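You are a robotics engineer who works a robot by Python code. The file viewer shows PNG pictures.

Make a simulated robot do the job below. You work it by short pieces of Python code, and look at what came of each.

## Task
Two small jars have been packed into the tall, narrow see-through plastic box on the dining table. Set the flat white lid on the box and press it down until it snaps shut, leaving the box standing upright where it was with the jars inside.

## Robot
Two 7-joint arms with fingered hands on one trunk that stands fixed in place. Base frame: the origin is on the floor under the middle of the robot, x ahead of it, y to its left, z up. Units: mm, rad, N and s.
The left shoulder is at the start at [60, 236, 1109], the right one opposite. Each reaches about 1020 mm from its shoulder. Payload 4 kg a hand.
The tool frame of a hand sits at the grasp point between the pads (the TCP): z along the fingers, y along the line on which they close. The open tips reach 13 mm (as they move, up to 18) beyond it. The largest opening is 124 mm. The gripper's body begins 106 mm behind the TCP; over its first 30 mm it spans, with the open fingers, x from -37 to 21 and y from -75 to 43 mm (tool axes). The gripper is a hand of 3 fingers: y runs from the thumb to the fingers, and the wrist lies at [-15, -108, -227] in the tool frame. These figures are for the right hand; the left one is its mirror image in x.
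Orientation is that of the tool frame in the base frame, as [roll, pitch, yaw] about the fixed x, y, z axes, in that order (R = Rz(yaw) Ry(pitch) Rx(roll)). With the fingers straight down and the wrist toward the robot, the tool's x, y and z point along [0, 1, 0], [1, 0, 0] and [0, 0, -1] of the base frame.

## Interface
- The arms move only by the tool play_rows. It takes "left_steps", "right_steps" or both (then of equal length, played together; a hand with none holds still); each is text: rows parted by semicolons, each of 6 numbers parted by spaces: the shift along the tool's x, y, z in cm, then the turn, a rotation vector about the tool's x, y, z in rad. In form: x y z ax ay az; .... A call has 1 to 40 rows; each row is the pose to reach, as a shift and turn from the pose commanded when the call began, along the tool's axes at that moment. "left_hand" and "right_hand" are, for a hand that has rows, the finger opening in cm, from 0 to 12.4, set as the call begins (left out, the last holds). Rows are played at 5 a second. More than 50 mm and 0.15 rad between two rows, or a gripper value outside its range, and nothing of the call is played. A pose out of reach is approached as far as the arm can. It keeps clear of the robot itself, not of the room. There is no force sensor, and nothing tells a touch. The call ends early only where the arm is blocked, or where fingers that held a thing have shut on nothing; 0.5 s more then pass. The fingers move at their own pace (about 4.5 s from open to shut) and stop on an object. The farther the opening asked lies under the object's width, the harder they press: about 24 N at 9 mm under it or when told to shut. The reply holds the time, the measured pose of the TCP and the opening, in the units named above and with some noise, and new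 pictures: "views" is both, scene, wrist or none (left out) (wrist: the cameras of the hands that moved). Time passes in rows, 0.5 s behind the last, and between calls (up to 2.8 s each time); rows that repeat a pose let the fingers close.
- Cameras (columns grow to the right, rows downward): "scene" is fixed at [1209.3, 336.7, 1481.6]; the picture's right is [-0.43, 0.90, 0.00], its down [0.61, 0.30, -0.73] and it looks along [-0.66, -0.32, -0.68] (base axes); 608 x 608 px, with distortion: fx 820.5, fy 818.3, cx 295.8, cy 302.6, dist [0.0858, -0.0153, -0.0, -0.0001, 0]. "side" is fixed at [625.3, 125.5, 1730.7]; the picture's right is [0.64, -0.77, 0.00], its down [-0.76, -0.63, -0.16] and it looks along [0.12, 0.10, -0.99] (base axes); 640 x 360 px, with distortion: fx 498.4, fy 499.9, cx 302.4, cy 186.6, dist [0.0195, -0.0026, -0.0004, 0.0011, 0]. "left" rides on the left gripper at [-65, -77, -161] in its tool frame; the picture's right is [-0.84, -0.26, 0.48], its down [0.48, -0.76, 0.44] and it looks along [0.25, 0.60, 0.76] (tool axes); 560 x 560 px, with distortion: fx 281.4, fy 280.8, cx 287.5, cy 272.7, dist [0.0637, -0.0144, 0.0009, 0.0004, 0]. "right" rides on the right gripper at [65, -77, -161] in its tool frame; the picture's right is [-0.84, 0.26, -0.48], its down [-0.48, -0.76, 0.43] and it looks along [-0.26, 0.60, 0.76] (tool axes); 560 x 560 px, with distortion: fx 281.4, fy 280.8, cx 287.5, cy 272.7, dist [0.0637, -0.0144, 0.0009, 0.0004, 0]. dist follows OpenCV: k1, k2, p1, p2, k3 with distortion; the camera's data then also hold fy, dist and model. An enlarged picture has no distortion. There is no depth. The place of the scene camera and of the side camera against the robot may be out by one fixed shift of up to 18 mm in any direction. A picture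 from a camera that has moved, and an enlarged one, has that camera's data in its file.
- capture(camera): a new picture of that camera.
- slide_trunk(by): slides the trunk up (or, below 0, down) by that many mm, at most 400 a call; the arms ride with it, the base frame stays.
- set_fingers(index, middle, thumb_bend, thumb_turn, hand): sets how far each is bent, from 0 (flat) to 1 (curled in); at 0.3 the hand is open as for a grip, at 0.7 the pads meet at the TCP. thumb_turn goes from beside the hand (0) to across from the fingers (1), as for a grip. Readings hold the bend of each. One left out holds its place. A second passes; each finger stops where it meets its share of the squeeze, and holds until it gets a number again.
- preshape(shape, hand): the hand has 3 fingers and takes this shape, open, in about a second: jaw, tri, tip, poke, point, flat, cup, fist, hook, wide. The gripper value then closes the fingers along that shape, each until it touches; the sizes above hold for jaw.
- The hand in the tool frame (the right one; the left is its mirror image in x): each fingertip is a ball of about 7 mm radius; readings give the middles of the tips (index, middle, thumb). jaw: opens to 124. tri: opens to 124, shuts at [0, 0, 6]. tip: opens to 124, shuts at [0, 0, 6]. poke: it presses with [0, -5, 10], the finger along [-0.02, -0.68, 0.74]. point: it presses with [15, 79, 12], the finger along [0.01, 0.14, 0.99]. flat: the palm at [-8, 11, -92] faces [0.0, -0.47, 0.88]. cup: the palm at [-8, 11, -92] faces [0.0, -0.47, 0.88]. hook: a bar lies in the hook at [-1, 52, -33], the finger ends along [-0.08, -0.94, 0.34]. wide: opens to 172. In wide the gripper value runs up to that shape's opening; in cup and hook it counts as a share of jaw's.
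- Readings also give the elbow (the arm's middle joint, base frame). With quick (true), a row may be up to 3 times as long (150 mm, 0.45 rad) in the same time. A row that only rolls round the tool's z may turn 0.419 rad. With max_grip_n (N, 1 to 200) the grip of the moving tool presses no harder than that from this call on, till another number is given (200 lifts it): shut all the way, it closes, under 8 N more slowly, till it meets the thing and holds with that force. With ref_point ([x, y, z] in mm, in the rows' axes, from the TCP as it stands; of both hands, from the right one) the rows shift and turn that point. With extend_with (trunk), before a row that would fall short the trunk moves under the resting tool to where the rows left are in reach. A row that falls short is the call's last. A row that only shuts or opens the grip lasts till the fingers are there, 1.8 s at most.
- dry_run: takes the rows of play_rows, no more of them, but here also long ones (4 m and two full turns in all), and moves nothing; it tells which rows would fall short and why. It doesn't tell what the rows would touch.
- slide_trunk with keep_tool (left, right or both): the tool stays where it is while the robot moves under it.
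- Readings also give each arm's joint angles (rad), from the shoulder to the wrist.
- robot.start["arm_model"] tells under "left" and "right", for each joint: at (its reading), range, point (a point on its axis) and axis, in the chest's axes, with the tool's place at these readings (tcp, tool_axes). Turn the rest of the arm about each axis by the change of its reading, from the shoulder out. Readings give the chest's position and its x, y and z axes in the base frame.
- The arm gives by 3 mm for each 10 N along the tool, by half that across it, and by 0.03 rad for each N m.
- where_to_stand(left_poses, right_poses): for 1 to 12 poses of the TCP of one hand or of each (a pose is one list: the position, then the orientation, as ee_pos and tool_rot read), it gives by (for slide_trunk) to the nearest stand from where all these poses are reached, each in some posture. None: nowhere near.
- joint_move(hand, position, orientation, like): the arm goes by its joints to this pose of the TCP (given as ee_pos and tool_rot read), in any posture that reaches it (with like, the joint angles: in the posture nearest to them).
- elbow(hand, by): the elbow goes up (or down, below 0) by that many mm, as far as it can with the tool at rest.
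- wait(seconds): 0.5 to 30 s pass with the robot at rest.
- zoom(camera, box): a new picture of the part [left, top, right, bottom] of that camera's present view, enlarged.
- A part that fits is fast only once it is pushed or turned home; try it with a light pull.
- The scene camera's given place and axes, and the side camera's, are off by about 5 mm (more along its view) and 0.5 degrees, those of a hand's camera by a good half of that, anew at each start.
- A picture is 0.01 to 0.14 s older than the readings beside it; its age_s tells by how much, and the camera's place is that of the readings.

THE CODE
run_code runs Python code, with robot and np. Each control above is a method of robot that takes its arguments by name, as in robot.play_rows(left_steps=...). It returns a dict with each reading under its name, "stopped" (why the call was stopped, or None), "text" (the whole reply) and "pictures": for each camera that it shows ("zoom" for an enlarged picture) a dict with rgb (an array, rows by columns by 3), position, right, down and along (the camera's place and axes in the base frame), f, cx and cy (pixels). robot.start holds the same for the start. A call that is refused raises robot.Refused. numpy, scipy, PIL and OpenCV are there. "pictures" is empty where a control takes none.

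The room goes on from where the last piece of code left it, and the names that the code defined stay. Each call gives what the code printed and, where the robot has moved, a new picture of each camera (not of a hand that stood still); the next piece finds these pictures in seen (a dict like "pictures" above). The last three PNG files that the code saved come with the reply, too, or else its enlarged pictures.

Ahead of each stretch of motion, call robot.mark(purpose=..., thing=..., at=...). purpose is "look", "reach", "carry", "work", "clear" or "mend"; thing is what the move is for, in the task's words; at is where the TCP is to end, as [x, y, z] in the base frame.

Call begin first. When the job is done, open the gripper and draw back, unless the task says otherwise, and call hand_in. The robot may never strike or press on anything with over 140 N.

Request:
begin()

```text
The code runs in /workdir/runs/start0.
time: 0.0
left_ee_pos: [523.3, 372.7, 1166.4]
left_tool_rot: [-3.141, 0.001, 1.57]
left_gripper_width: 123.6
left_shape: jaw
left_bend: [0.3, 0.3, 0.3, 0.98]
left_fingertips: [[-7.8, 68.8, 4.7], [9.2, 68.7, 5.0], [-0.7, -68.0, 1.6]]
left_joint angles: [0.098, -0.115, -0.023, 2.005, -0.374, 0.585, 0.003]
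left_elbow: [50.4, 374.6, 1482.8]
right_ee_pos: [705.4, -83.2, 1087.3]
right_tool_rot: [-3.14, -0.001, 1.57]
right_gripper_width: 123.9
right_shape: jaw
right_bend: [0.3, 0.3, 0.3, 0.98]
right_fingertips: [[8.1, 68.9, 5.2], [-8.8, 69.0, 5.2], [-0.3, -68.9, 2.7]]
right_joint angles: [-0.553, 0.559, -0.274, 1.609, -0.688, 0.557, 0.752]
right_elbow: [273.5, -234.0, 1444.3]
trunk travel left (down, up): [-472.0, 118.0]
chest position: [2.8, 0.3, 1108.6]
chest axes: [[1.0, 0.0002, -0.0017], [-0.0002, 1.0, -0.0007], [0.0017, 0.0007, 1.0]]
at 0 s; pictures: scene, right, left, side
```

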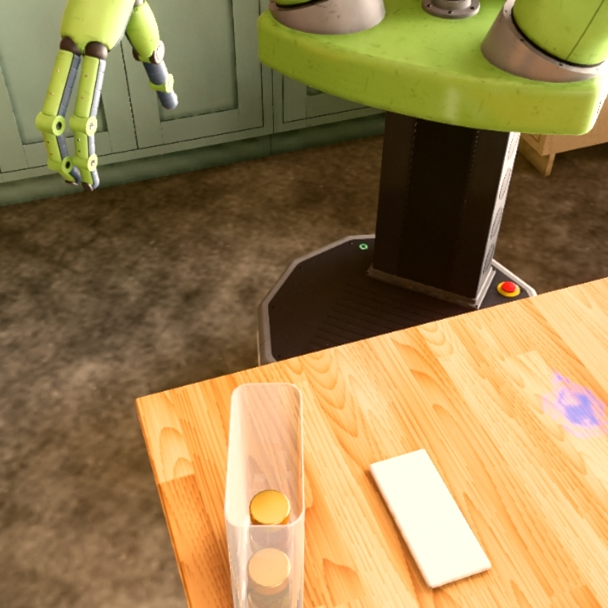

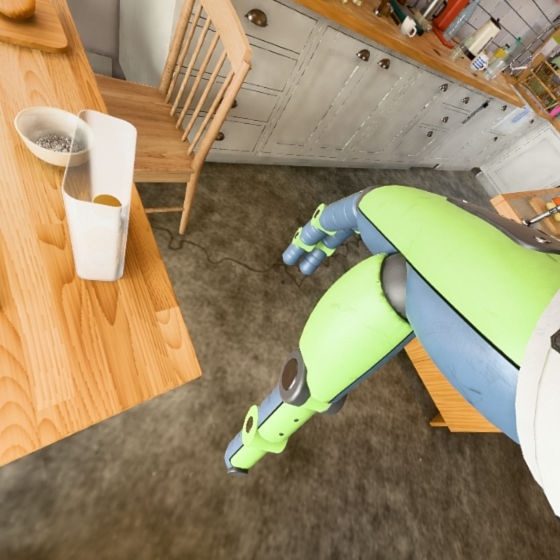

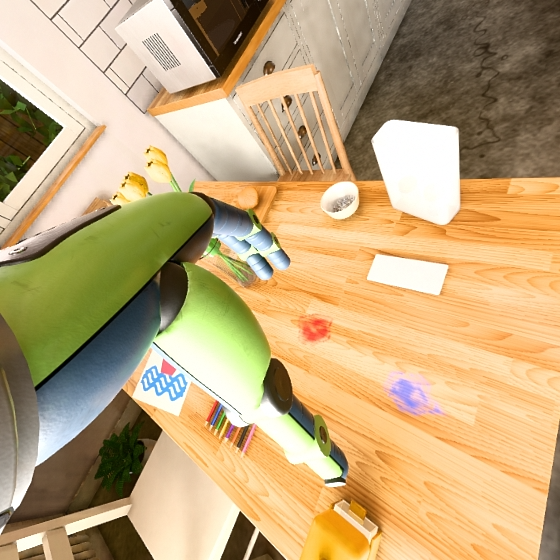

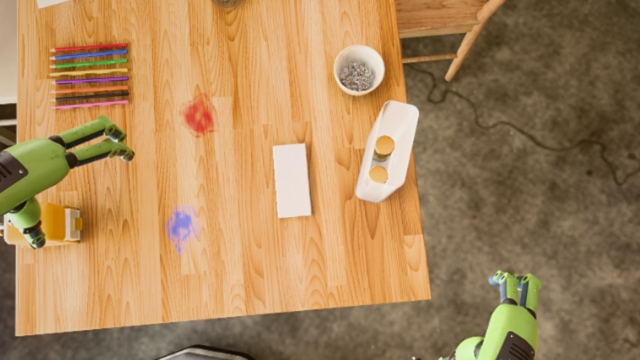

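```python
import json
from PIL import Image
print(robot.start.keys())
print(robot.start['arm_model'])
for k,p in robot.start['pictures'].items():
    print(k, {a:b for a,b in p.items() if a!='rgb'})
z1=robot.zoom(camera='scene',box=[200,368,440,608])['pictures']['zoom']
z2=robot.zoom(camera='scene',box=[345,430,515,600])['pictures']['zoom']
z3=robot.zoom(camera='side',box=[260,85,440,230])['pictures']['zoom']
for i,z in enumerate([z1,z2,z3]):
    print({a:b for a,b in z.items() if a!='rgb'}, z['rgb'].shape)
    Image.fromarray(z['rgb']).save(f'z{i+1}.png')
```

```text
dict_keys(['stopped', 'text', 'time', 'left_ee_pos', 'left_tool_rot', 'left_gripper_width', 'left_shape', 'left_bend', 'left_fingertips', 'left_joint angles', 'left_elbow', 'right_ee_pos', 'right_tool_rot', 'right_gripper_width', 'right_shape', 'right_bend', 'right_fingertips', 'right_joint angles', 'right_elbow', 'trunk travel left (down, up)', 'chest position', 'chest axes', 'pictures', 'arm_model'])
{'left': {'at': [0.09774, -0.11606, -0.02269, 2.00626, -0.3742, 0.58434, 0.00297], 'range': [[-2.25147, 2.25147], [-1.46608, 2.05949], [-2.56563, 2.56563], [0.03491, 2.56563], [-2.86234, 2.86234], [-2.00713, 2.00713], [-3.00197, 3.00197]], 'point': [[58.4, 176.0, -161.2], [58.2, 234.9, 0.5], [44.2, 274.1, 112.3], [50.4, 371.8, 375.8], [174.7, 385.9, 370.8], [413.0, 385.5, 286.9], [455.2, 385.6, 231.1]], 'axis': [[-0.0016, 0.3423, 0.9396], [-0.097, 0.9351, -0.3408], [0.1168, -0.3294, -0.937], [-0.1193, 0.9319, -0.3425], [-0.9432, 0.0013, 0.3321], [0.0022, 1.0, 0.0025], [-0.6036, -0.0007, 0.7973]], 'slides': [False, False, False, False, False, False, False], 'tcp': [521.1, 370.6, 60.4], 'tool_axes': [[-0.0002, 1.0, 0.0007], [1.0, 0.0002, 0.0022], [0.0022, 0.0007, -1.0]]}, 'right': {'at': [-0.55292, 0.5592, -0.27471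, 1.60867, -0.68836, 0.55693, 0.75294], 'range': [[-2.25147, 2.25147], [-1.46608, 2.05949], [-2.56563, 2.56563], [0.03491, 2.56563], [-2.86234, 2.86234], [-2.00713, 2.00713], [-3.00197, 3.00197]], 'point': [[58.4, -177.2, -161.4], [58.2, -236.3, 0.2], [111.8, -239.8, 106.7], [269.9, -233.9, 339.0], [386.3, -191.5, 320.7], [593.4, -100.1, 208.6], [635.6, -100.0, 152.8]], 'axis': [[0.0016, 0.3435, -0.9392], [-0.5257, 0.7992, 0.2915], [0.45, -0.0296, 0.8926], [-0.3101, 0.9321, 0.1872], [0.8199, 0.3619, -0.4437], [-0.5453, 0.7299, -0.4122], [0.6037, 0.0007, -0.7972]], 'slides': [False, False, False, False, False, False, False], 'tcp': [701.5, -84.8, -17.8], 'tool_axes': [[-0.0002, 1.0, 0.0007], [1.0, 0.0002, 0.0023], [0.0023, 0.0007, -1.0]]}}
scene {'position': array([1209.3,  336.7, 1481.6]), 'right': array([-0.4349,  0.9005,  0.    ]), 'down': array([ 0.6134,  0.2963, -0.7321]), 'along': array([-0.6592, -0.3184, -0.6812]), 'f': 820.5, 'cx': 295.8, 'cy': 302.6, 'fy': 818.3, 'dist': array([ 0.0858, -0.0153, -0.    , -0.0001,  0.    ]), 'model': 'radial', 'age_s': 0.1}
right {'position': array([ 629.7,  -19. , 1249.1]), 'right': array([ 0.2568, -0.8376,  0.4823]), 'down': array([-0.7613, -0.4827, -0.4329]), 'along': array([ 0.5953, -0.256 , -0.7616]), 'f': 281.4, 'cx': 287.5, 'cy': 272.7, 'fy': 280.8, 'dist': array([ 0.0637, -0.0144,  0.0009,  0.0004,  0.    ]), 'model': 'radial', 'age_s': 0.039}
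left {'position': array([ 448. ,  306.5, 1325.5]), 'right': array([-0.2578, -0.8373, -0.4821]), 'down': array([-0.7607,  0.4836, -0.433 ]), 'along': array([ 0.5957,  0.2551, -0.7616]), 'f': 281.4, 'cx': 287.5, 'cy': 272.7, 'fy': 280.8, 'dist': array([ 0.0637, -0.0144,  0.0009,  0.0004,  0.    ]), 'model': 'radial', 'age_s': 0.037}
side {'position': array([ 625.3,  125.5, 1730.7]), 'right': array([ 0.6434, -0.7656,  0.    ]), 'down': array([-0.7554, -0.6348, -0.1621]), 'along': array([ 0.1241,  0.1043, -0.9868]), 'f': 498.4, 'cx': 302.4, 'cy': 186.6, 'fy': 499.9, 'dist': array([ 0.0195, -0.0026, -0.0004,  0.0011,  0.    ]), 'model': 'radial', 'age_s': 0.079}
{'position': array([1209.3,  336.7, 1481.6]), 'right': array([-0.4349,  0.9005,  0.    ]), 'down': array([ 0.6134,  0.2963, -0.7321]), 'along': array([-0.6592, -0.3184, -0.6812]), 'f': 2083.8, 'cx': 242.8, 'cy': -163.5, 'age_s': 0.1} (608, 608, 3)
{'position': array([1209.3,  336.7, 1481.6]), 'right': array([-0.4349,  0.9005,  0.    ]), 'down': array([ 0.6134,  0.2963, -0.7321]), 'along': array([-0.6592, -0.3184, -0.6812]), 'f': 2954.3, 'cx': -175.2, 'cy': -455.2, 'age_s': 0.1} (608, 608, 3)
{'position': array([ 625.3,  125.5, 1730.7]), 'right': array([ 0.6434, -0.7656,  0.    ]), 'down': array([-0.7554, -0.6348, -0.1621]), 'along': array([ 0.1241,  0.1043, -0.9868]), 'f': 1235.9, 'cx': 202.3, 'cy': 250.9, 'age_s': 0.079} (358, 640, 3)
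at 0 s; pictures: z1.png, z2.png, z3.png
```

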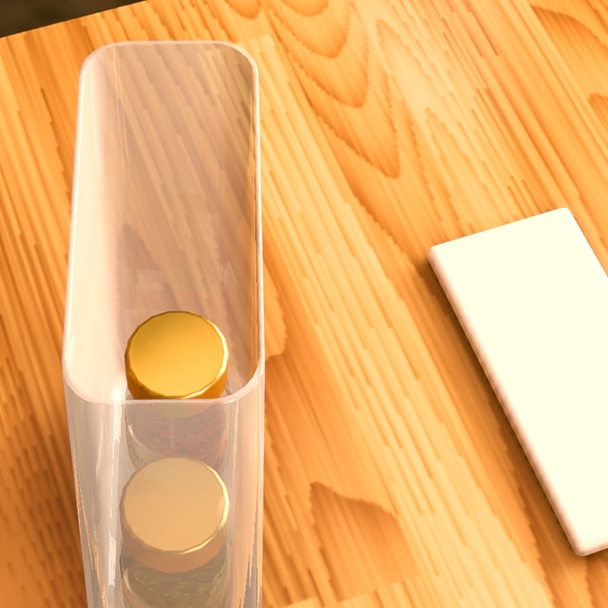

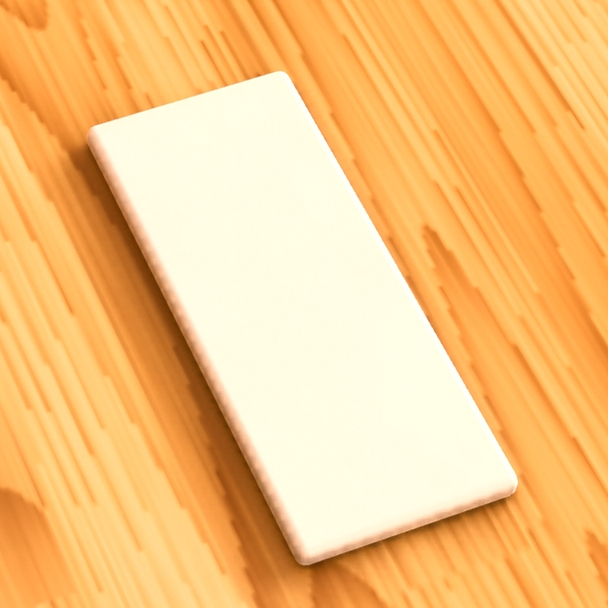

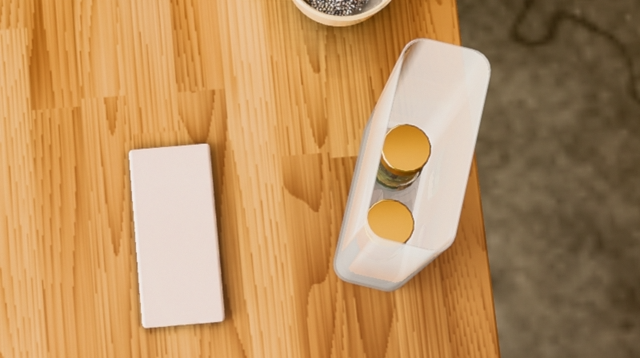

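```python
Z={'s_box':z1,'s_lid':z2,'d_all':z3}
def zoom(name,cam,box):
    z=robot.zoom(camera=cam,box=box)['pictures']['zoom']
    Z[name]=z
    Image.fromarray(z['rgb']).save(name+'.png')
    print(name,{a:b for a,b in z.items() if a!='rgb'}, z['rgb'].shape)
    return z
zoom('l_lid','left',[355,225,460,330])
zoom('l_box','left',[355,110,480,235])
zoom('r_box','right',[15,100,205,290]);
```

```text
l_lid {'position': array([ 448. ,  306.5, 1325.5]), 'right': array([-0.2578, -0.8373, -0.4821]), 'down': array([-0.7607,  0.4836, -0.433 ]), 'along': array([ 0.5957,  0.2551, -0.7616]), 'f': 1506.7, 'cx': -351.4, 'cy': 254.6, 'age_s': 0.037} (560, 560, 3)
l_box {'position': array([ 448. ,  306.5, 1325.5]), 'right': array([-0.2578, -0.8373, -0.4821]), 'down': array([-0.7607,  0.4836, -0.433 ]), 'along': array([ 0.5957,  0.2551, -0.7616]), 'f': 1282.5, 'cx': -297.9, 'cy': 728.3, 'age_s': 0.037} (560, 560, 3)
r_box {'position': array([ 629.7,  -19. , 1249.1]), 'right': array([ 0.2568, -0.8376,  0.4823]), 'down': array([-0.7613, -0.4827, -0.4329]), 'along': array([ 0.5953, -0.256 , -0.7616]), 'f': 845.9, 'cx': 793.6, 'cy': 508.3, 'age_s': 0.039} (560, 560, 3)
at 0 s; pictures: l_lid.png, l_box.png, r_box.png
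```

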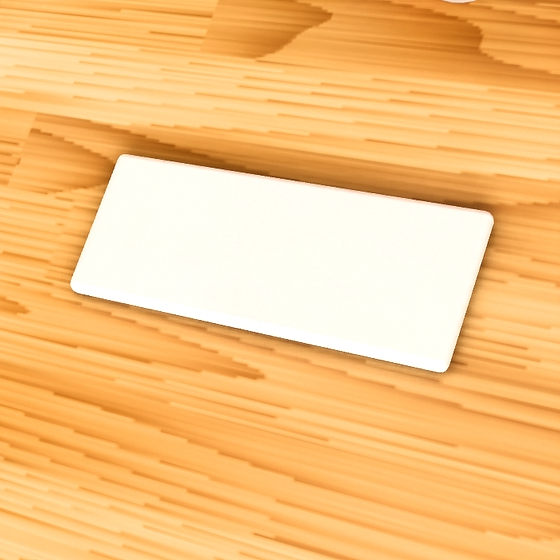

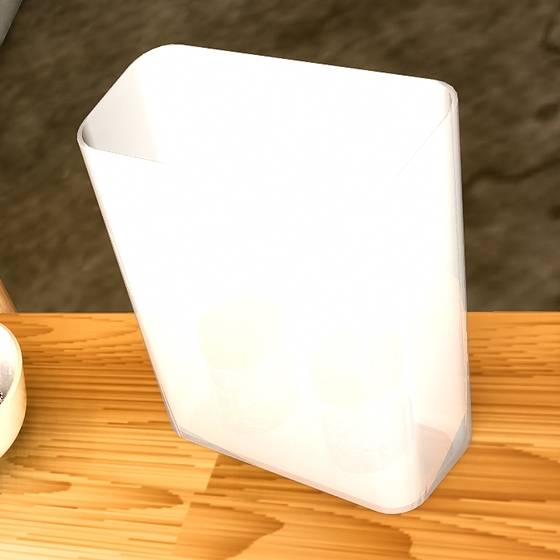

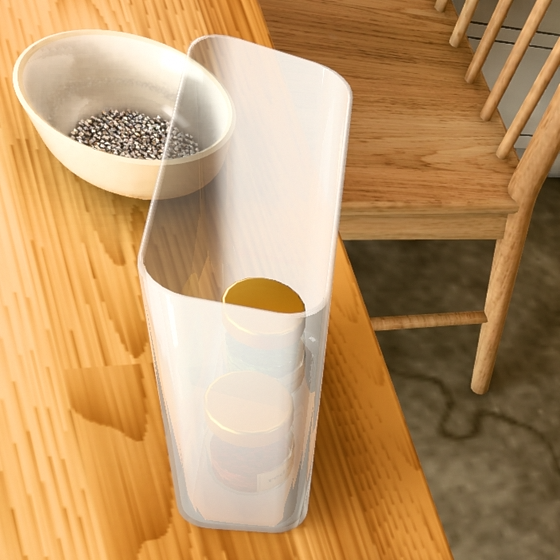

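```python
import cv2
from scipy.spatial.transform import Rotation as Rot
from scipy.optimize import least_squares
def camR(p):
    R=np.array([p['right'],p['down'],p['along']],float)
    u,s,vt=np.linalg.svd(R); return u@vt
def ray(p,uv):
    K=np.array([[p['f'],0,p['cx']],[0,p.get('fy',p['f']),p['cy']],[0,0,1.]])
    d=np.array(p.get('dist',np.zeros(5)),float)
    n=cv2.undistortPoints(np.array([[uv]],float),K,d)[0,0]
    r=camR(p).T@np.array([n[0],n[1],1.]); return np.array(p['position'],float), r/np.linalg.norm(r)
def proj(p,X):
    X=np.atleast_2d(np.array(X,float))
    K=np.array([[p['f'],0,p['cx']],[0,p.get('fy',p['f']),p['cy']],[0,0,1.]])
    d=np.array(p.get('dist',np.zeros(5)),float)
    Xc=(X-np.array(p['position']))@camR(p).T
    return cv2.projectPoints(Xc,np.zeros(3),np.zeros(3),K,d)[0][:,0]
def tri(obs):
    A=np.zeros((3,3));b=np.zeros(3);rs=[]
    for p,uv in obs:
        o,d=ray(p,uv);M=np.eye(3)-np.outer(d,d);A+=M;b+=M@o;rs.append((o,M))
    X=np.linalg.solve(A,b)
    return X,[round(float(np.linalg.norm(M@(X-o))),1) for o,M in rs]
def onz(p,uv,z):
    o,d=ray(p,uv);return o+d*(z-o[2])/d[2]
np.set_printoptions(precision=2,suppress=True)
L={'A':[(85,127),(225,321),(496,212)],'B':[(286,69),(142,328),(447,372)],'C':[(520,484),(129,150),(69,289)],'D':[(301,560),(209,143),(120,153)]}
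for k,v in L.items():
    obs=list(zip([Z['s_lid'],Z['d_all'],Z['l_lid']],v))
    print(k,tri(obs),tri(obs[:2]),tri([obs[0],obs[2]]),tri(obs[1:]))
P=robot.start['pictures']
print('table corner',tri([(P['scene'],(137,398)),(P['side'],(431,299)),(P['right'],(201,375))]))
print('jar near',tri([(Z['s_box'],(176,356)),(Z['d_all'],(391,221)),(Z['r_box'],(249,402))]))
print('jar far',tri([(Z['s_box'],(174,505)),(Z['d_all'],(406,148)),(Z['r_box'],(264,306))]))
```

```text
A (array([710.98, 179.38, 764.64]), [2.2, 4.8, 3.2]) (array([714.26, 179.54, 771.99]), [1.9, 1.9]) (array([707.93, 179.88, 763.81]), [0.3, 0.3]) (array([716.21, 177.8 , 747.96]), [1.5, 1.5])
B (array([664.94, 225.42, 764.35]), [2.0, 4.7, 3.2]) (array([668.64, 225.39, 771.47]), [1.8, 1.8]) (array([661.85, 225.79, 763.42]), [0.0, 0.0]) (array([669.25, 224.78, 746.89]), [1.8, 1.8])
C (array([766.64, 326.48, 763.15]), [2.4, 5.4, 3.8]) (array([770.21, 325.55, 772.28]), [1.7, 1.7]) (array([763.08, 326.87, 761.77]), [0.1, 0.1]) (array([774.55, 328.71, 742.56]), [1.4, 1.4])
D (array([812.64, 281.05, 763.34]), [2.4, 5.2, 3.5]) (array([815.53, 280.62, 772.11]), [1.9, 1.9]) (array([809.28, 281.46, 762.03]), [0.1, 0.1]) (array([820.73, 281.81, 745.4 ]), [1.4, 1.4])
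table corner (array([738.75, -95.62, 764.96]), [4.3, 0.7, 3.7])
jar near (array([843.3 , 127.16, 833.16]), [5.6, 1.9, 5.7])
jar far (array([895.08, 153.1 , 832.53]), [5.4, 1.2, 5.9])
at 0 s; pictures: none, as the robot has not moved
```

```python
def tiles(cam,x0,y0,x1,y1,w,h):
    out=[]
    xs=np.linspace(x0,x1-w,int(np.ceil((x1-x0-w)/(w*0.85)))+1); ys=np.linspace(y0,y1-h,int(np.ceil((y1-y0-h)/(h*0.85)))+1)
    for x in xs:
        for y in ys:
            out.append(robot.zoom(camera=cam,box=[int(x),int(y),int(x+w),int(y+h)])['pictures']['zoom'])
    return out
import time
t=time.time()
T={}
T['scene']=tiles('scene',130,280,608,608,300,300)
T['side']=tiles('side',100,0,440,340,240,135)
T['left']=tiles('left',250,170,560,500,140,140)
T['right']=tiles('right',0,60,210,470,150,150)
print({k:len(v) for k,v in T.items()},time.time()-t)
GX0,GX1,GY0,GY1,RES=400,1150,-120,630,0.75
def rect(tl,z,gx0=GX0,gx1=GX1,gy0=GY0,gy1=GY1,res=RES):
    xs=np.arange(gx0,gx1,res);ys=np.arange(gy0,gy1,res)
    X,Y=np.meshgrid(xs,ys);W=np.stack([X,Y,np.full_like(X,z)],-1)
    acc=np.zeros(X.shape+(3,),np.float32);best=np.zeros(X.shape,np.float32)
    for p in tl:
        C=(W-p['position'])@camR(p).T
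        u=(p['f']*C[...,0]/C[...,2]+p['cx']).astype(np.float32);v=(p['f']*C[...,1]/C[...,2]+p['cy']).astype(np.float32)
        H,Wd=p['rgb'].shape[:2]
        w=np.minimum(np.minimum(u,Wd-1-u),np.minimum(v,H-1-v)); w[C[...,2]<=0]=0
        im=cv2.remap(p['rgb'],u,v,cv2.INTER_LINEAR)
        m=w>best;acc[m]=im[m];best[m]=w[m]
    return acc.astype(np.uint8),best>0
RT={k:rect(v,750) for k,v in T.items()}
Image.fromarray(np.vstack([np.hstack([RT['scene'][0],RT['side'][0]]),np.hstack([RT['left'][0],RT['right'][0]])])).resize((1400,1400)).save('rect.png')
```

```text
{'scene': 4, 'side': 6, 'left': 9, 'right': 8} 17.745250940322876
at 0 s; pictures: rect.png
```

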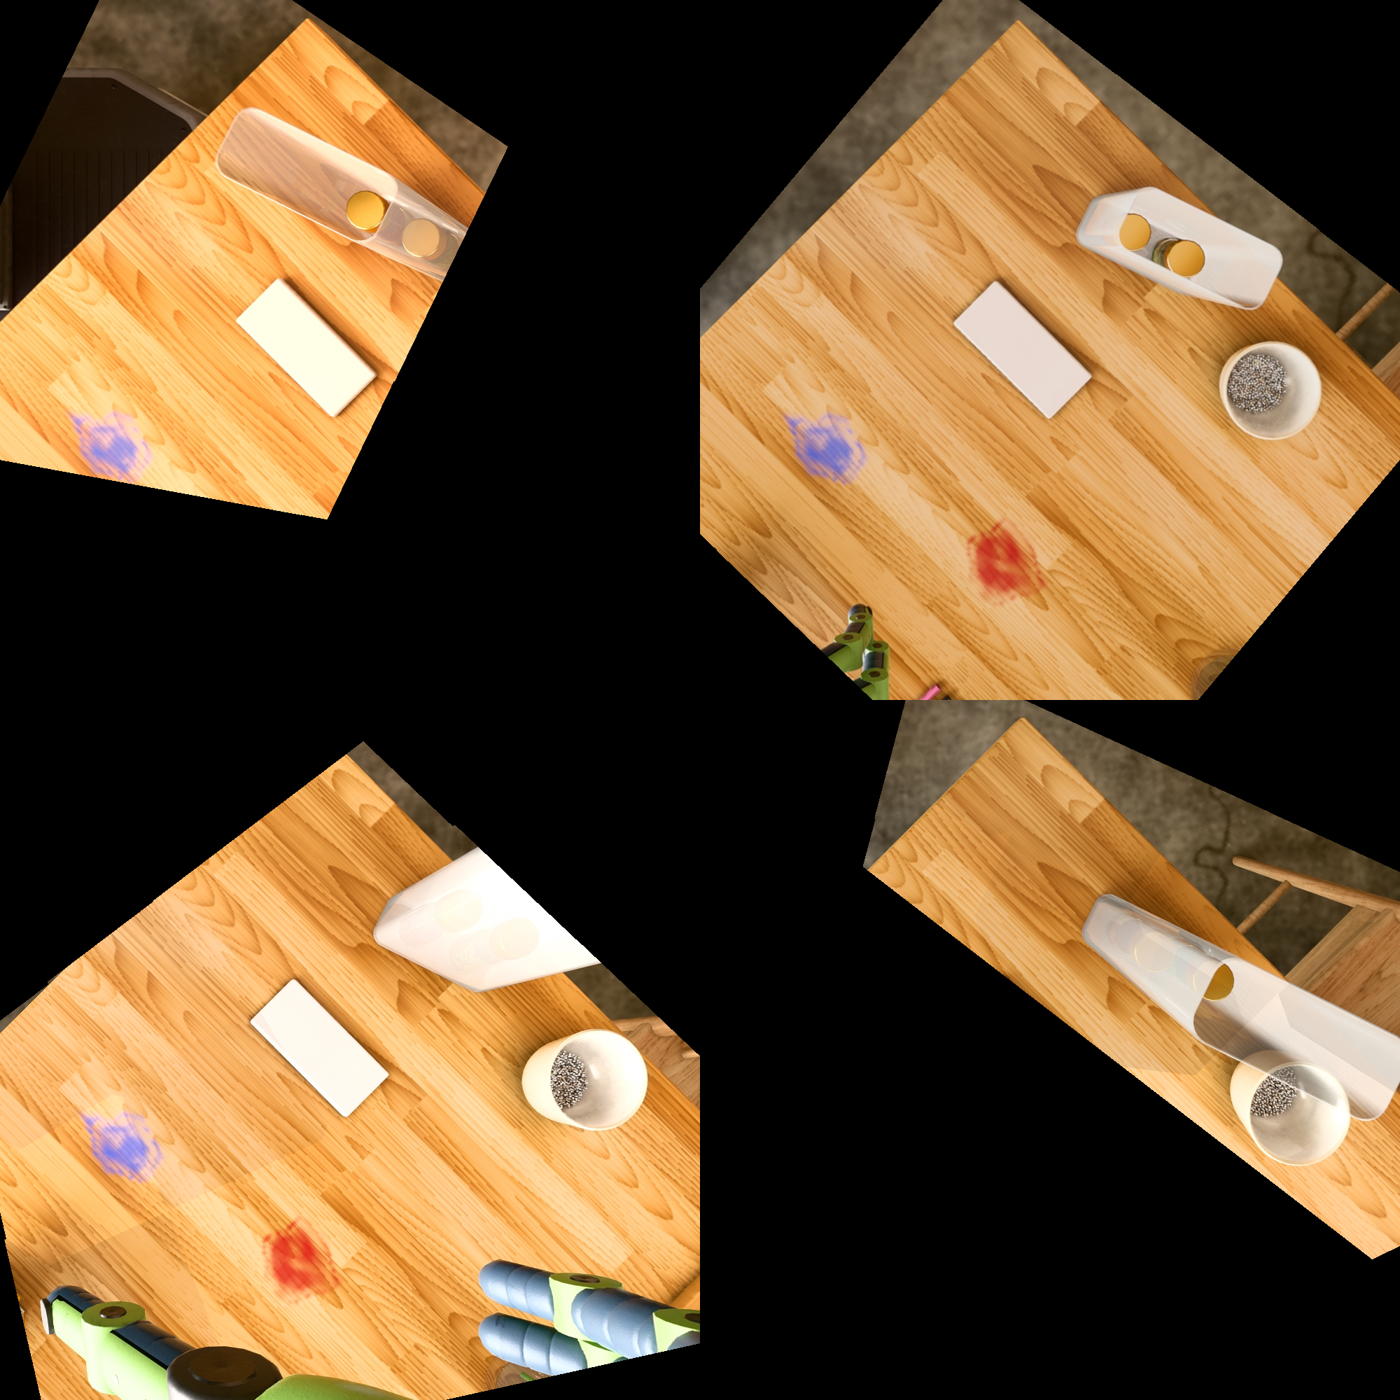

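```python
def hp(im):
    g=im.astype(np.float32)[...,1]*0.6+im.astype(np.float32)[...,2]*0.4
    return cv2.GaussianBlur(g,(0,0),0.8)-cv2.GaussianBlur(g,(0,0),6)
def match(Ra,Rb,step=30,h=28,s=34,thr=0.7,gx0=GX0,gy0=GY0,res=RES):
    a,ma=hp(Ra[0]),cv2.erode(Ra[1].astype(np.uint8),np.ones((15,15)));b,mb=hp(Rb[0]),cv2.erode(Rb[1].astype(np.uint8),np.ones((15,15)))
    hsv=cv2.cvtColor(Ra[0],cv2.COLOR_RGB2HSV)
    ma=ma&((hsv[...,1]>70)&(hsv[...,2]>140))
    out=[]
    for y in range(h+s,a.shape[0]-h-s,step):
        for x in range(h+s,a.shape[1]-h-s,step):
            if ma[y-h:y+h+1,x-h:x+h+1].mean()<0.995 or not mb[y-h:y+h+1,x-h:x+h+1].all(): continue
            r=cv2.matchTemplate(b[y-h-s:y+h+s+1,x-h-s:x+h+s+1],a[y-h:y+h+1,x-h:x+h+1],cv2.TM_CCOEFF_NORMED)
            _,m,_,(i,j)=cv2.minMaxLoc(r)
            if m<thr or i in(0,2*s) or j in (0,2*s): continue
            g=np.array([r[j,i+1]-r[j,i-1],r[j+1,i]-r[j-1,i]])/2
            hxy=(r[j+1,i+1]+r[j-1,i-1]-r[j+1,i-1]-r[j-1,i+1])/4
            H=np.array([[r[j,i+1]+r[j,i-1]-2*m,hxy],[hxy,r[j+1,i]+r[j-1,i]-2*m]])
            d=-np.linalg.solve(H,g)
            if np.abs(d).max()>1.2: continue
            out.append([gx0+x*res,gy0+y*res,gx0+(x+i-s+d[0])*res,gy0+(y+j-s+d[1])*res,m])
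    return np.array(out)
M={}
for a,b in [('side','scene'),('side','left'),('side','right'),('left','scene'),('left','right')]:
    M[a,b]=match(RT[a],RT[b]);m=M[a,b]
    print(a,b,len(m),np.median(m[:,2:4]-m[:,:2],0),np.std(m[:,2:4]-m[:,:2],0))
zoom('s_rhand','scene',[20,70,200,200]);zoom('d_rhand','side',[400,250,560,360]);zoom('d_lhand','side',[0,100,160,260]);
```

```text
side scene 136 [-14.31  -1.66] [1.05 0.76]
side left 375 [-5.11 -1.36] [1.46 0.91]
side right 55 [ 5.08 -2.96] [0.25 0.18]
left scene 114 [-10.34  -0.64] [1.27 0.84]
left right 41 [ 9.93 -3.67] [1.58 0.64]
s_rhand {'position': array([1209.3,  336.7, 1481.6]), 'right': array([-0.43,  0.9 ,  0.  ]), 'down': array([ 0.61,  0.3 , -0.73]), 'along': array([-0.66, -0.32, -0.68]), 'f': 2805.0, 'cx': 932.9, 'cy': 873.3, 'age_s': 0.1} (608, 608, 3)
d_rhand {'position': array([ 625.3,  125.5, 1730.7]), 'right': array([ 0.64, -0.77,  0.  ]), 'down': array([-0.76, -0.63, -0.16]), 'along': array([ 0.12,  0.1 , -0.99]), 'f': 1631.4, 'cx': -257.9, 'cy': -206.0, 'age_s': 0.079} (358, 640, 3)
d_lhand {'position': array([ 625.3,  125.5, 1730.7]), 'right': array([ 0.64, -0.77,  0.  ]), 'down': array([-0.76, -0.63, -0.16]), 'along': array([ 0.12,  0.1 , -0.99]), 'f': 1121.6, 'cx': 758.0, 'cy': 193.8, 'age_s': 0.079} (358, 640, 3)
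at 0 s; pictures: s_rhand.png, d_rhand.png, d_lhand.png
```

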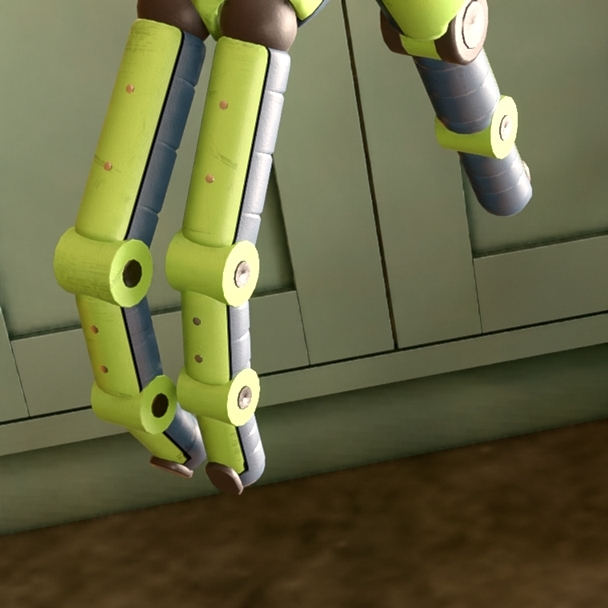

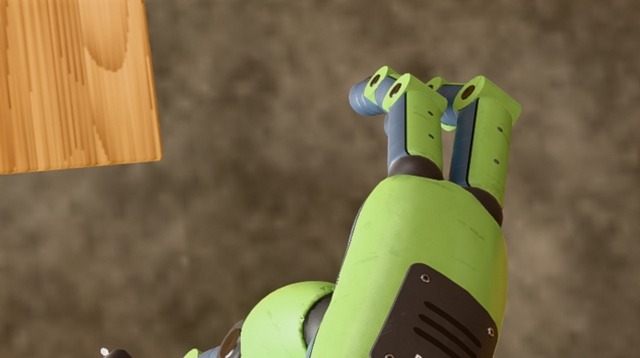

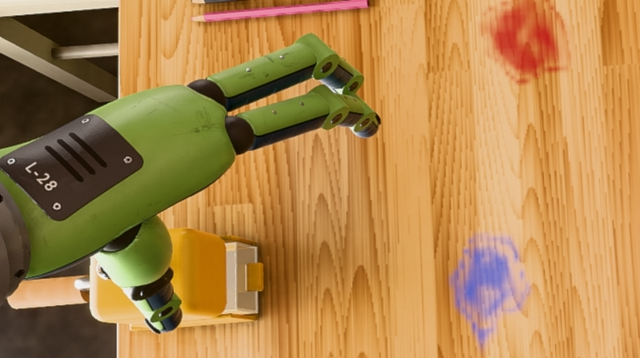

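```python
from PIL import ImageDraw
S0=robot.start
def pose(r,h): return np.array(r[h+'_ee_pos'],float),Rot.from_euler('xyz',r[h+'_tool_rot']).as_matrix()
def tips(r,h):
    p,R=pose(r,h);return p+np.array(r[h+'_fingertips'])@R.T
zoom('l_f','left',[225,225,305,305]);zoom('l_t','left',[295,425,375,505]);zoom('r_f','right',[265,215,345,295]);zoom('r_t','right',[200,410,280,490])
def draw_tips(z,tp):
    im=Image.fromarray(z['rgb']);d=ImageDraw.Draw(im)
    for X in tp:
        u,v=proj(z,X)[0];r=7*z['f']/((X-z['position'])@z['along']);d.ellipse([u-r,v-r,u+r,v+r],outline='red')
        print(np.round([u,v,r],1),end=' ')
    print()
    return np.array(im)
a=np.vstack([np.hstack([draw_tips(Z['l_f'],tips(S0,'left')),draw_tips(Z['l_t'],tips(S0,'left'))]),np.hstack([draw_tips(Z['r_f'],tips(S0,'right')),draw_tips(Z['r_t'],tips(S0,'right'))])])
Image.fromarray(a).save('a.png')
Image.fromarray(draw_tips(Z['s_rhand'],tips(S0,'right'))).save('b.png')
Image.fromarray(np.vstack([draw_tips(Z['d_rhand'],tips(S0,'right')),draw_tips(Z['d_lhand'],tips(S0,'left'))])).save('c.png')
```

```text
l_f {'position': array([ 448. ,  306.5, 1325.5]), 'right': array([-0.26, -0.84, -0.48]), 'down': array([-0.76,  0.48, -0.43]), 'along': array([ 0.6 ,  0.26, -0.76]), 'f': 1968.2, 'cx': 436.7, 'cy': 333.8, 'age_s': 0.037} (560, 560, 3)
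l_t {'position': array([ 448. ,  306.5, 1325.5]), 'right': array([-0.26, -0.84, -0.48]), 'down': array([-0.76,  0.48, -0.43]), 'along': array([ 0.6 ,  0.26, -0.76]), 'f': 2011.4, 'cx': -51.5, 'cy': -1055.6, 'age_s': 0.037} (560, 560, 3)
r_f {'position': array([ 629.7,  -19. , 1249.1]), 'right': array([ 0.26, -0.84,  0.48]), 'down': array([-0.76, -0.48, -0.43]), 'along': array([ 0.6 , -0.26, -0.76]), 'f': 1968.2, 'cx': 158.0, 'cy': 403.7, 'age_s': 0.039} (560, 560, 3)
r_t {'position': array([ 629.7,  -19. , 1249.1]), 'right': array([ 0.26, -0.84,  0.48]), 'down': array([-0.76, -0.48, -0.43]), 'along': array([ 0.6 , -0.26, -0.76]), 'f': 2007.4, 'cx': 612.2, 'cy': -953.2, 'age_s': 0.039} (560, 560, 3)
[375.5 242.5  61.1] [256.4 316.4  59.9] [ 720.6 1647.2   96.1] 
[ -114.  -1148.9    62.4] [ -235.7 -1073.4    61.2] [238.6 286.7  98.2] 
[188.9 311.7  60.5] [308.4 382.1  59.4] [-160.2 1714.9   94.5] 
[  643.7 -1047.1    61.7] [ 765.6 -975.2   60.5] [287.7 384.1  96.4] 
[194.5 481.8  28.5] [138.6 464.9  28.2] [469.3 208.5  25.1] 
[380.3 101.   17.9] [415.4 129.2  18. ] [184.1 399.2  18.5] 
[364.  127.1  13.5] [340.3 106.9  13.4] [164.1 320.6  13.9]
at 0 s; pictures: a.png, b.png, c.png
```

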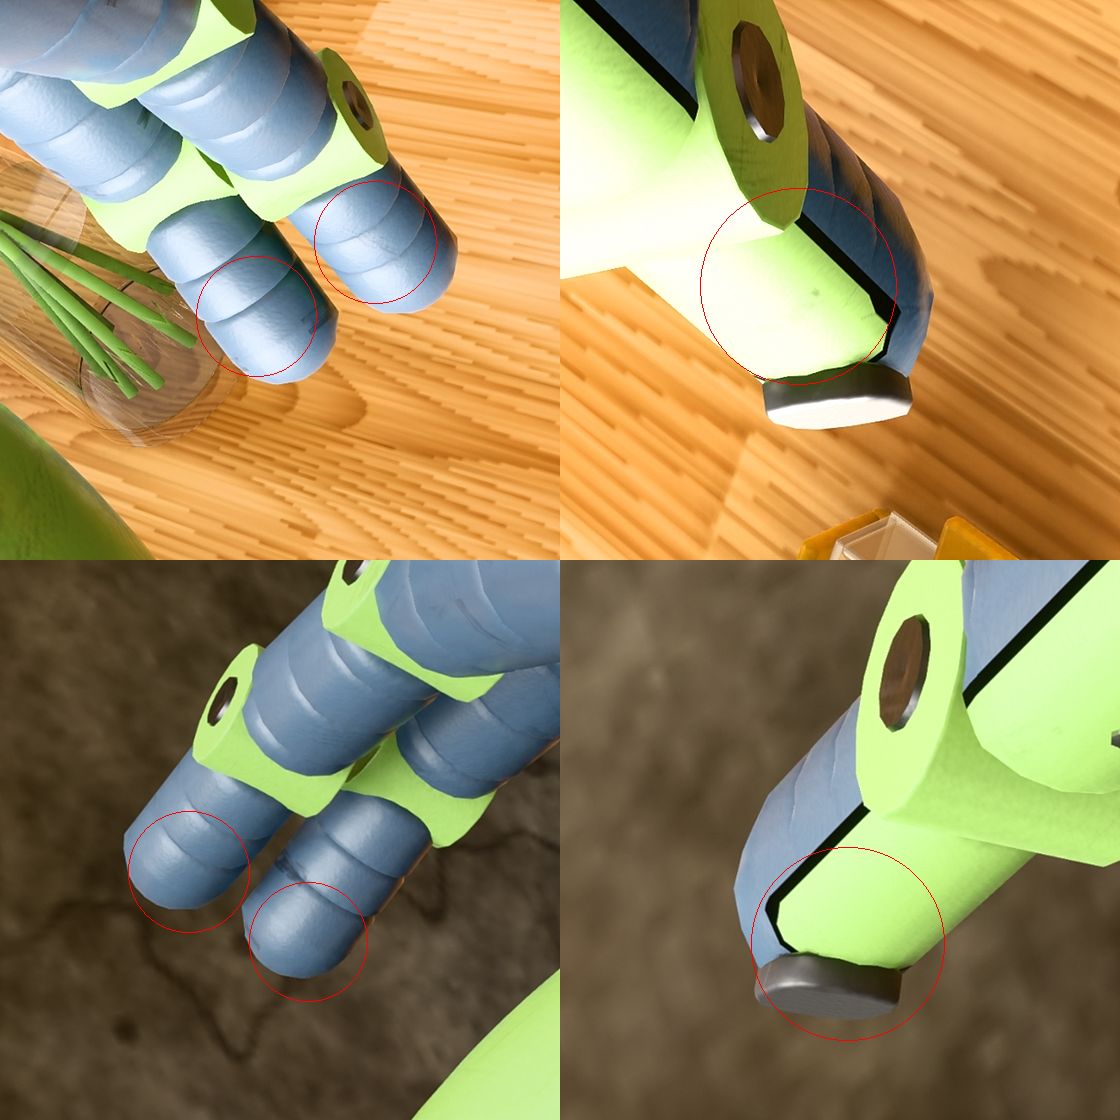

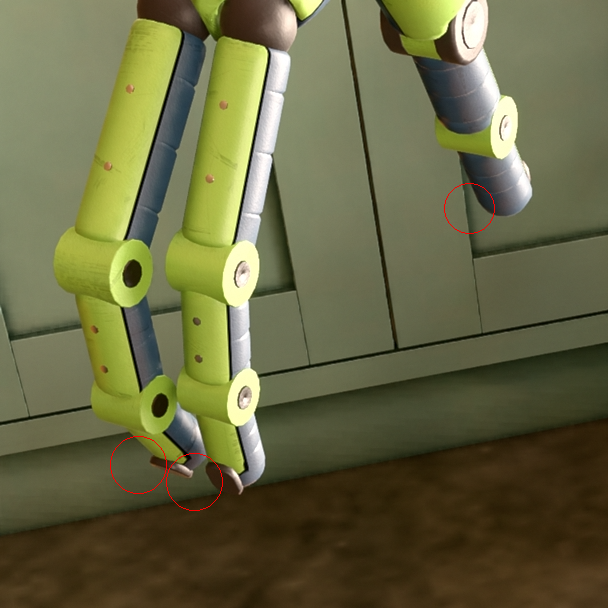

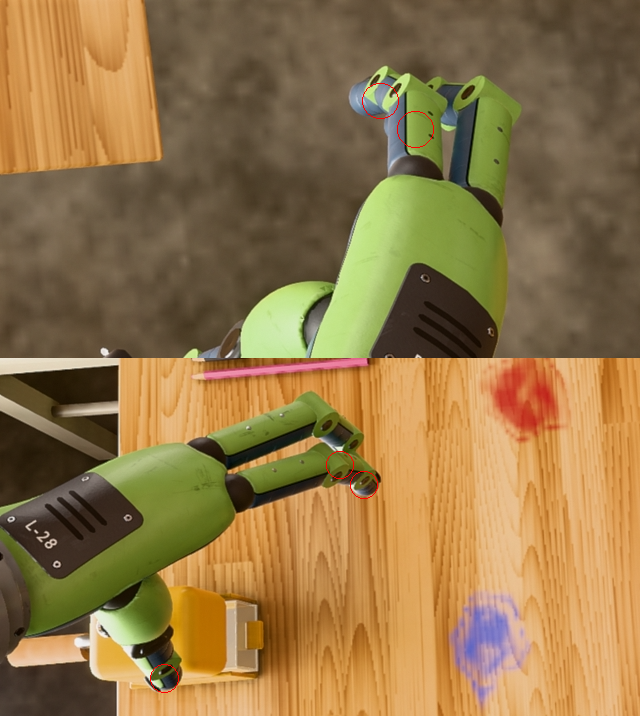

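```python
cams=['scene','side','left','right']
base={k:T[k][0] for k in cams}
def ndir(p,uv):
    o,d=ray(p,uv);return camR(p)@d
def corr(p,c):
    q=dict(p);R=camR(p)
    q['position']=np.array(p['position'])+R.T@c[:3]
    R2=Rot.from_rotvec(c[3:]).as_matrix()@R
    q['right'],q['down'],q['along']=R2;return q
def dirs(p,xy,z=750):
    W=np.c_[xy,np.full(len(xy),z)];C=(W-p['position'])@camR(p).T;return C/np.linalg.norm(C,axis=1)[:,None]
def hit(q,D,z):
    W=D@camR(q);return q['position']+W*((z-q['position'][2])/W[:,2])[:,None]
PM=[(a,base[a],dirs(base[a],m[:,:2]),b,base[b],dirs(base[b],m[:,2:4])) for (a,b),m in M.items()]
tl,tr=tips(S0,'left'),tips(S0,'right')
ANCH=[('left',Z['l_f'],(393,250),tl[0],1.0),('left',Z['l_f'],(272,321),tl[1],1.0),('left',Z['l_t'],(268,295),tl[2],2),
('right',Z['r_f'],(187,288),tr[0],1.0),('right',Z['r_f'],(306,357),tr[1],1.0),('right',Z['r_t'],(275,330),tr[2],2),
('scene',Z['s_rhand'],(237,461),tr[0],1.2),('scene',Z['s_rhand'],(178,449),tr[1],1.2),('scene',Z['s_rhand'],(505,190),tr[2],1.0),
('side',Z['d_rhand'],(367,98),tr[0],1.0),('side',Z['d_lhand'],(367,124),tl[0],1.2),('side',Z['d_lhand'],(165,320),tl[2],1.5)]
TIE=[[('scene',Z['s_box'],(176,356)),('side',Z['d_all'],(391,221)),('right',Z['r_box'],(249,402))],[('scene',Z['s_box'],(174,505)),('side',Z['d_all'],(406,148)),('right',Z['r_box'],(264,306))]]
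def resid(x,split=False):
    C={k:x[6*i:6*i+6]*np.array([1,1,1,.001,.001,.001]) for i,k in enumerate(cams)};z=x[24];sh=x[25:28]
    r1=[];r2=[];r3=[];r4=[]
    for a,pa,Da,b,pb,Db in PM:
        r1.append((hit(corr(pa,C[a]),Da,z)-hit(corr(pb,C[b]),Db,z))[:,:2].ravel()/0.4)
    for k,p,uv,X,s in ANCH:
        o,d=ray(corr(p,C[k]),uv);e=X-o;r2.append((e-d*(e@d))/s)
    for t in TIE:
        ob=[(corr(p,C[k]),uv) for k,p,uv in t];X=tri(ob)[0]
        for p,uv in ob:
            o,d=ray(p,uv);e=X-o;r4.append((e-d*(e@d))/0.6)
    for k in cams:
        if k in('scene','side'):
            r3.append((C[k][:3]-camR(base[k])@sh)/np.array([4,4,7]));r3.append(C[k][3:]/0.007)
        else:
            r3.append(C[k][:3]/np.array([2,2,3.5]));r3.append(C[k][3:]/0.004)
    r3.append(sh/8)
    rr=[np.concatenate(r) for r in (r1,r2,r3,r4)]
    if split: return rr
    rr[0]=np.sign(rr[0])*np.sqrt(np.log1p(rr[0]**2))
    return np.concatenate(rr)
x0=np.zeros(28);x0[24]=750
s=least_squares(lambda x:np.concatenate(resid(x,True)),x0,loss='soft_l1')
s=least_squares(resid,s.x)
cov=np.linalg.inv(s.jac.T@s.jac)
print(s.x[:24].reshape(4,6),s.x[24:],np.sqrt(np.diag(cov))[24])
rr=resid(s.x,True);print(np.median(np.abs(rr[0]))*0.4,rr[1].reshape(-1,3),rr[3].reshape(-1,3))
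CC={k:s.x[6*i:6*i+6]*np.array([1,1,1,.001,.001,.001]) for i,k in enumerate(cams)};ZT=s.x[24];xBA=s.x.copy()
def cz(n): return corr(Z[n],CC[{'s':'scene','d':'side','l':'left','r':'right'}[n[0]]])
for k,v in L.items():
    print(k,tri(list(zip([cz('s_lid'),cz('d_all'),cz('l_lid')],v))))
```

```text
[[-7.47  2.72 -9.37  5.84 -0.1  -0.45]
 [ 3.6  -0.77 -4.67  2.75  1.89  3.13]
 [-1.83  0.12 -3.52 -5.48  0.14  3.32]
 [ 0.94  2.58 -4.68  0.44  1.29  3.17]] [748.94   4.95  -2.98   2.02] 0.9700349928484623
0.115972191930382 [[-0.29  0.23 -0.18]
 [-0.51  0.   -0.44]
 [ 0.86  0.2   0.12]
 [-0.36  0.2  -0.39]
 [-0.48  0.34 -0.56]
 [ 0.81 -0.03  0.06]
 [ 0.31 -0.65  0.31]
 [-0.63 -0.3   1.01]
 [ 0.69 -1.17  0.2 ]
 [ 0.34 -0.52  0.23]
 [-1.45  0.96  0.49]
 [ 0.88  1.05  0.19]] [[ 0.66 -0.48 -0.22]
 [-2.09  0.5  -0.5 ]
 [ 1.42 -0.01  0.73]
 [-0.02 -0.25  0.08]
 [ 0.22  0.33  0.08]
 [-0.2  -0.07 -0.16]]
A (array([715.93, 175.94, 755.08]), [0.4, 0.3, 0.1])
B (array([668.94, 222.75, 754.04]), [0.4, 0.3, 0.3])
C (array([772.26, 325.79, 753.85]), [0.2, 0.5, 0.4])
D (array([819.1 , 279.58, 754.68]), [0.2, 0.2, 0.1])
at 0 s; pictures: none, as the robot has not moved
```

```python
zoom('s_lid1','scene',[405,510,500,605]);zoom('s_lid2','scene',[355,435,450,530]);zoom('l_lid1','left',[390,240,455,305]);
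```

```text
s_lid1 {'position': array([1209.3,  336.7, 1481.6]), 'right': array([-0.43,  0.9 ,  0.  ]), 'down': array([ 0.61,  0.3 , -0.73]), 'along': array([-0.66, -0.32, -0.68]), 'f': 5293.7, 'cx': -696.2, 'cy': -1326.0, 'age_s': 0.1} (608, 608, 3)
s_lid2 {'position': array([1209.3,  336.7, 1481.6]), 'right': array([-0.43,  0.9 ,  0.  ]), 'down': array([ 0.61,  0.3 , -0.73]), 'along': array([-0.66, -0.32, -0.68]), 'f': 5270.8, 'cx': -377.6, 'cy': -847.8, 'age_s': 0.1} (608, 608, 3)
l_lid1 {'position': array([ 448. ,  306.5, 1325.5]), 'right': array([-0.26, -0.84, -0.48]), 'down': array([-0.76,  0.48, -0.43]), 'along': array([ 0.6 ,  0.26, -0.76]), 'f': 2442.4, 'cx': -873.0, 'cy': 282.0, 'age_s': 0.037} (560, 560, 3)
at 0 s; pictures: s_lid1.png, s_lid2.png, l_lid1.png
```

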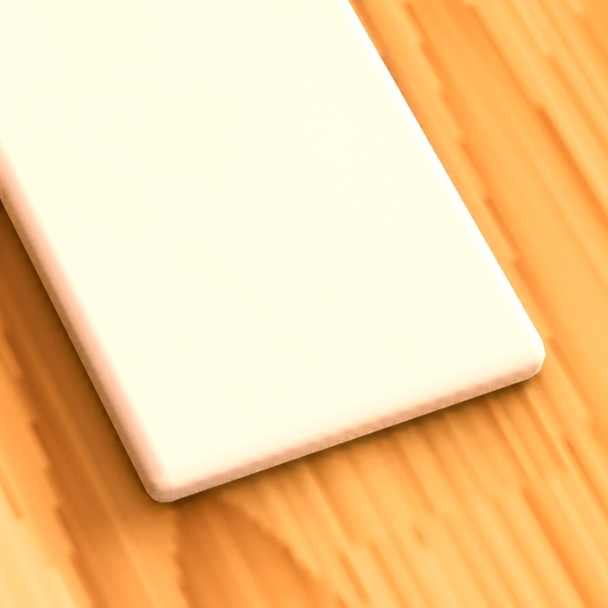

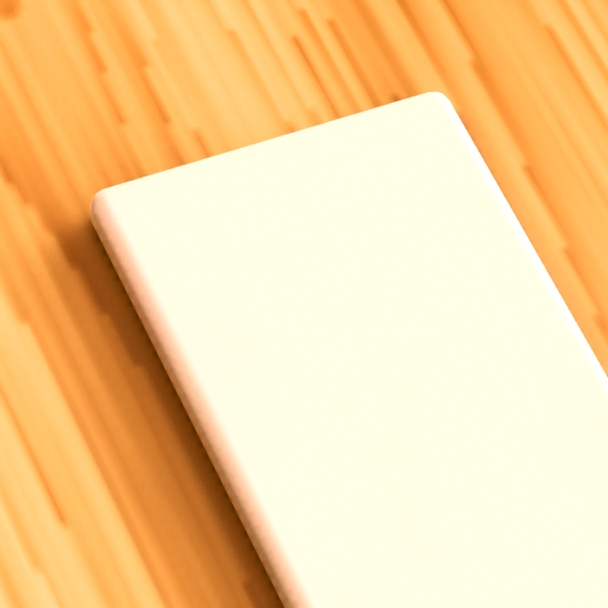

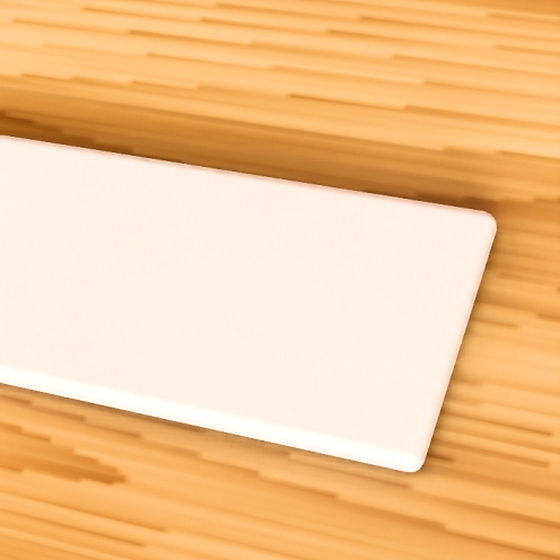

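```python
zoom('s_rim','scene',[185,375,345,535]);zoom('d_rim','side',[310,92,470,192]);zoom('r_rim','right',[45,102,155,212]);
```

```text
s_rim {'position': array([1209.3,  336.7, 1481.6]), 'right': array([-0.43,  0.9 ,  0.  ]), 'down': array([ 0.61,  0.3 , -0.73]), 'along': array([-0.66, -0.32, -0.68]), 'f': 3123.7, 'cx': 420.9, 'cy': -274.6, 'age_s': 0.1} (608, 608, 3)
d_rim {'position': array([ 625.3,  125.5, 1730.7]), 'right': array([ 0.64, -0.77,  0.  ]), 'down': array([-0.76, -0.63, -0.16]), 'along': array([ 0.12,  0.1 , -0.99]), 'f': 1792.8, 'cx': 5.7, 'cy': 338.9, 'age_s': 0.079} (358, 640, 3)
r_rim {'position': array([ 629.7,  -19. , 1249.1]), 'right': array([ 0.26, -0.84,  0.48]), 'down': array([-0.76, -0.48, -0.43]), 'along': array([ 0.6 , -0.26, -0.76]), 'f': 1466.2, 'cx': 1224.1, 'cy': 866.4, 'age_s': 0.039} (560, 560, 3)
at 0 s; pictures: s_rim.png, d_rim.png, r_rim.png
```

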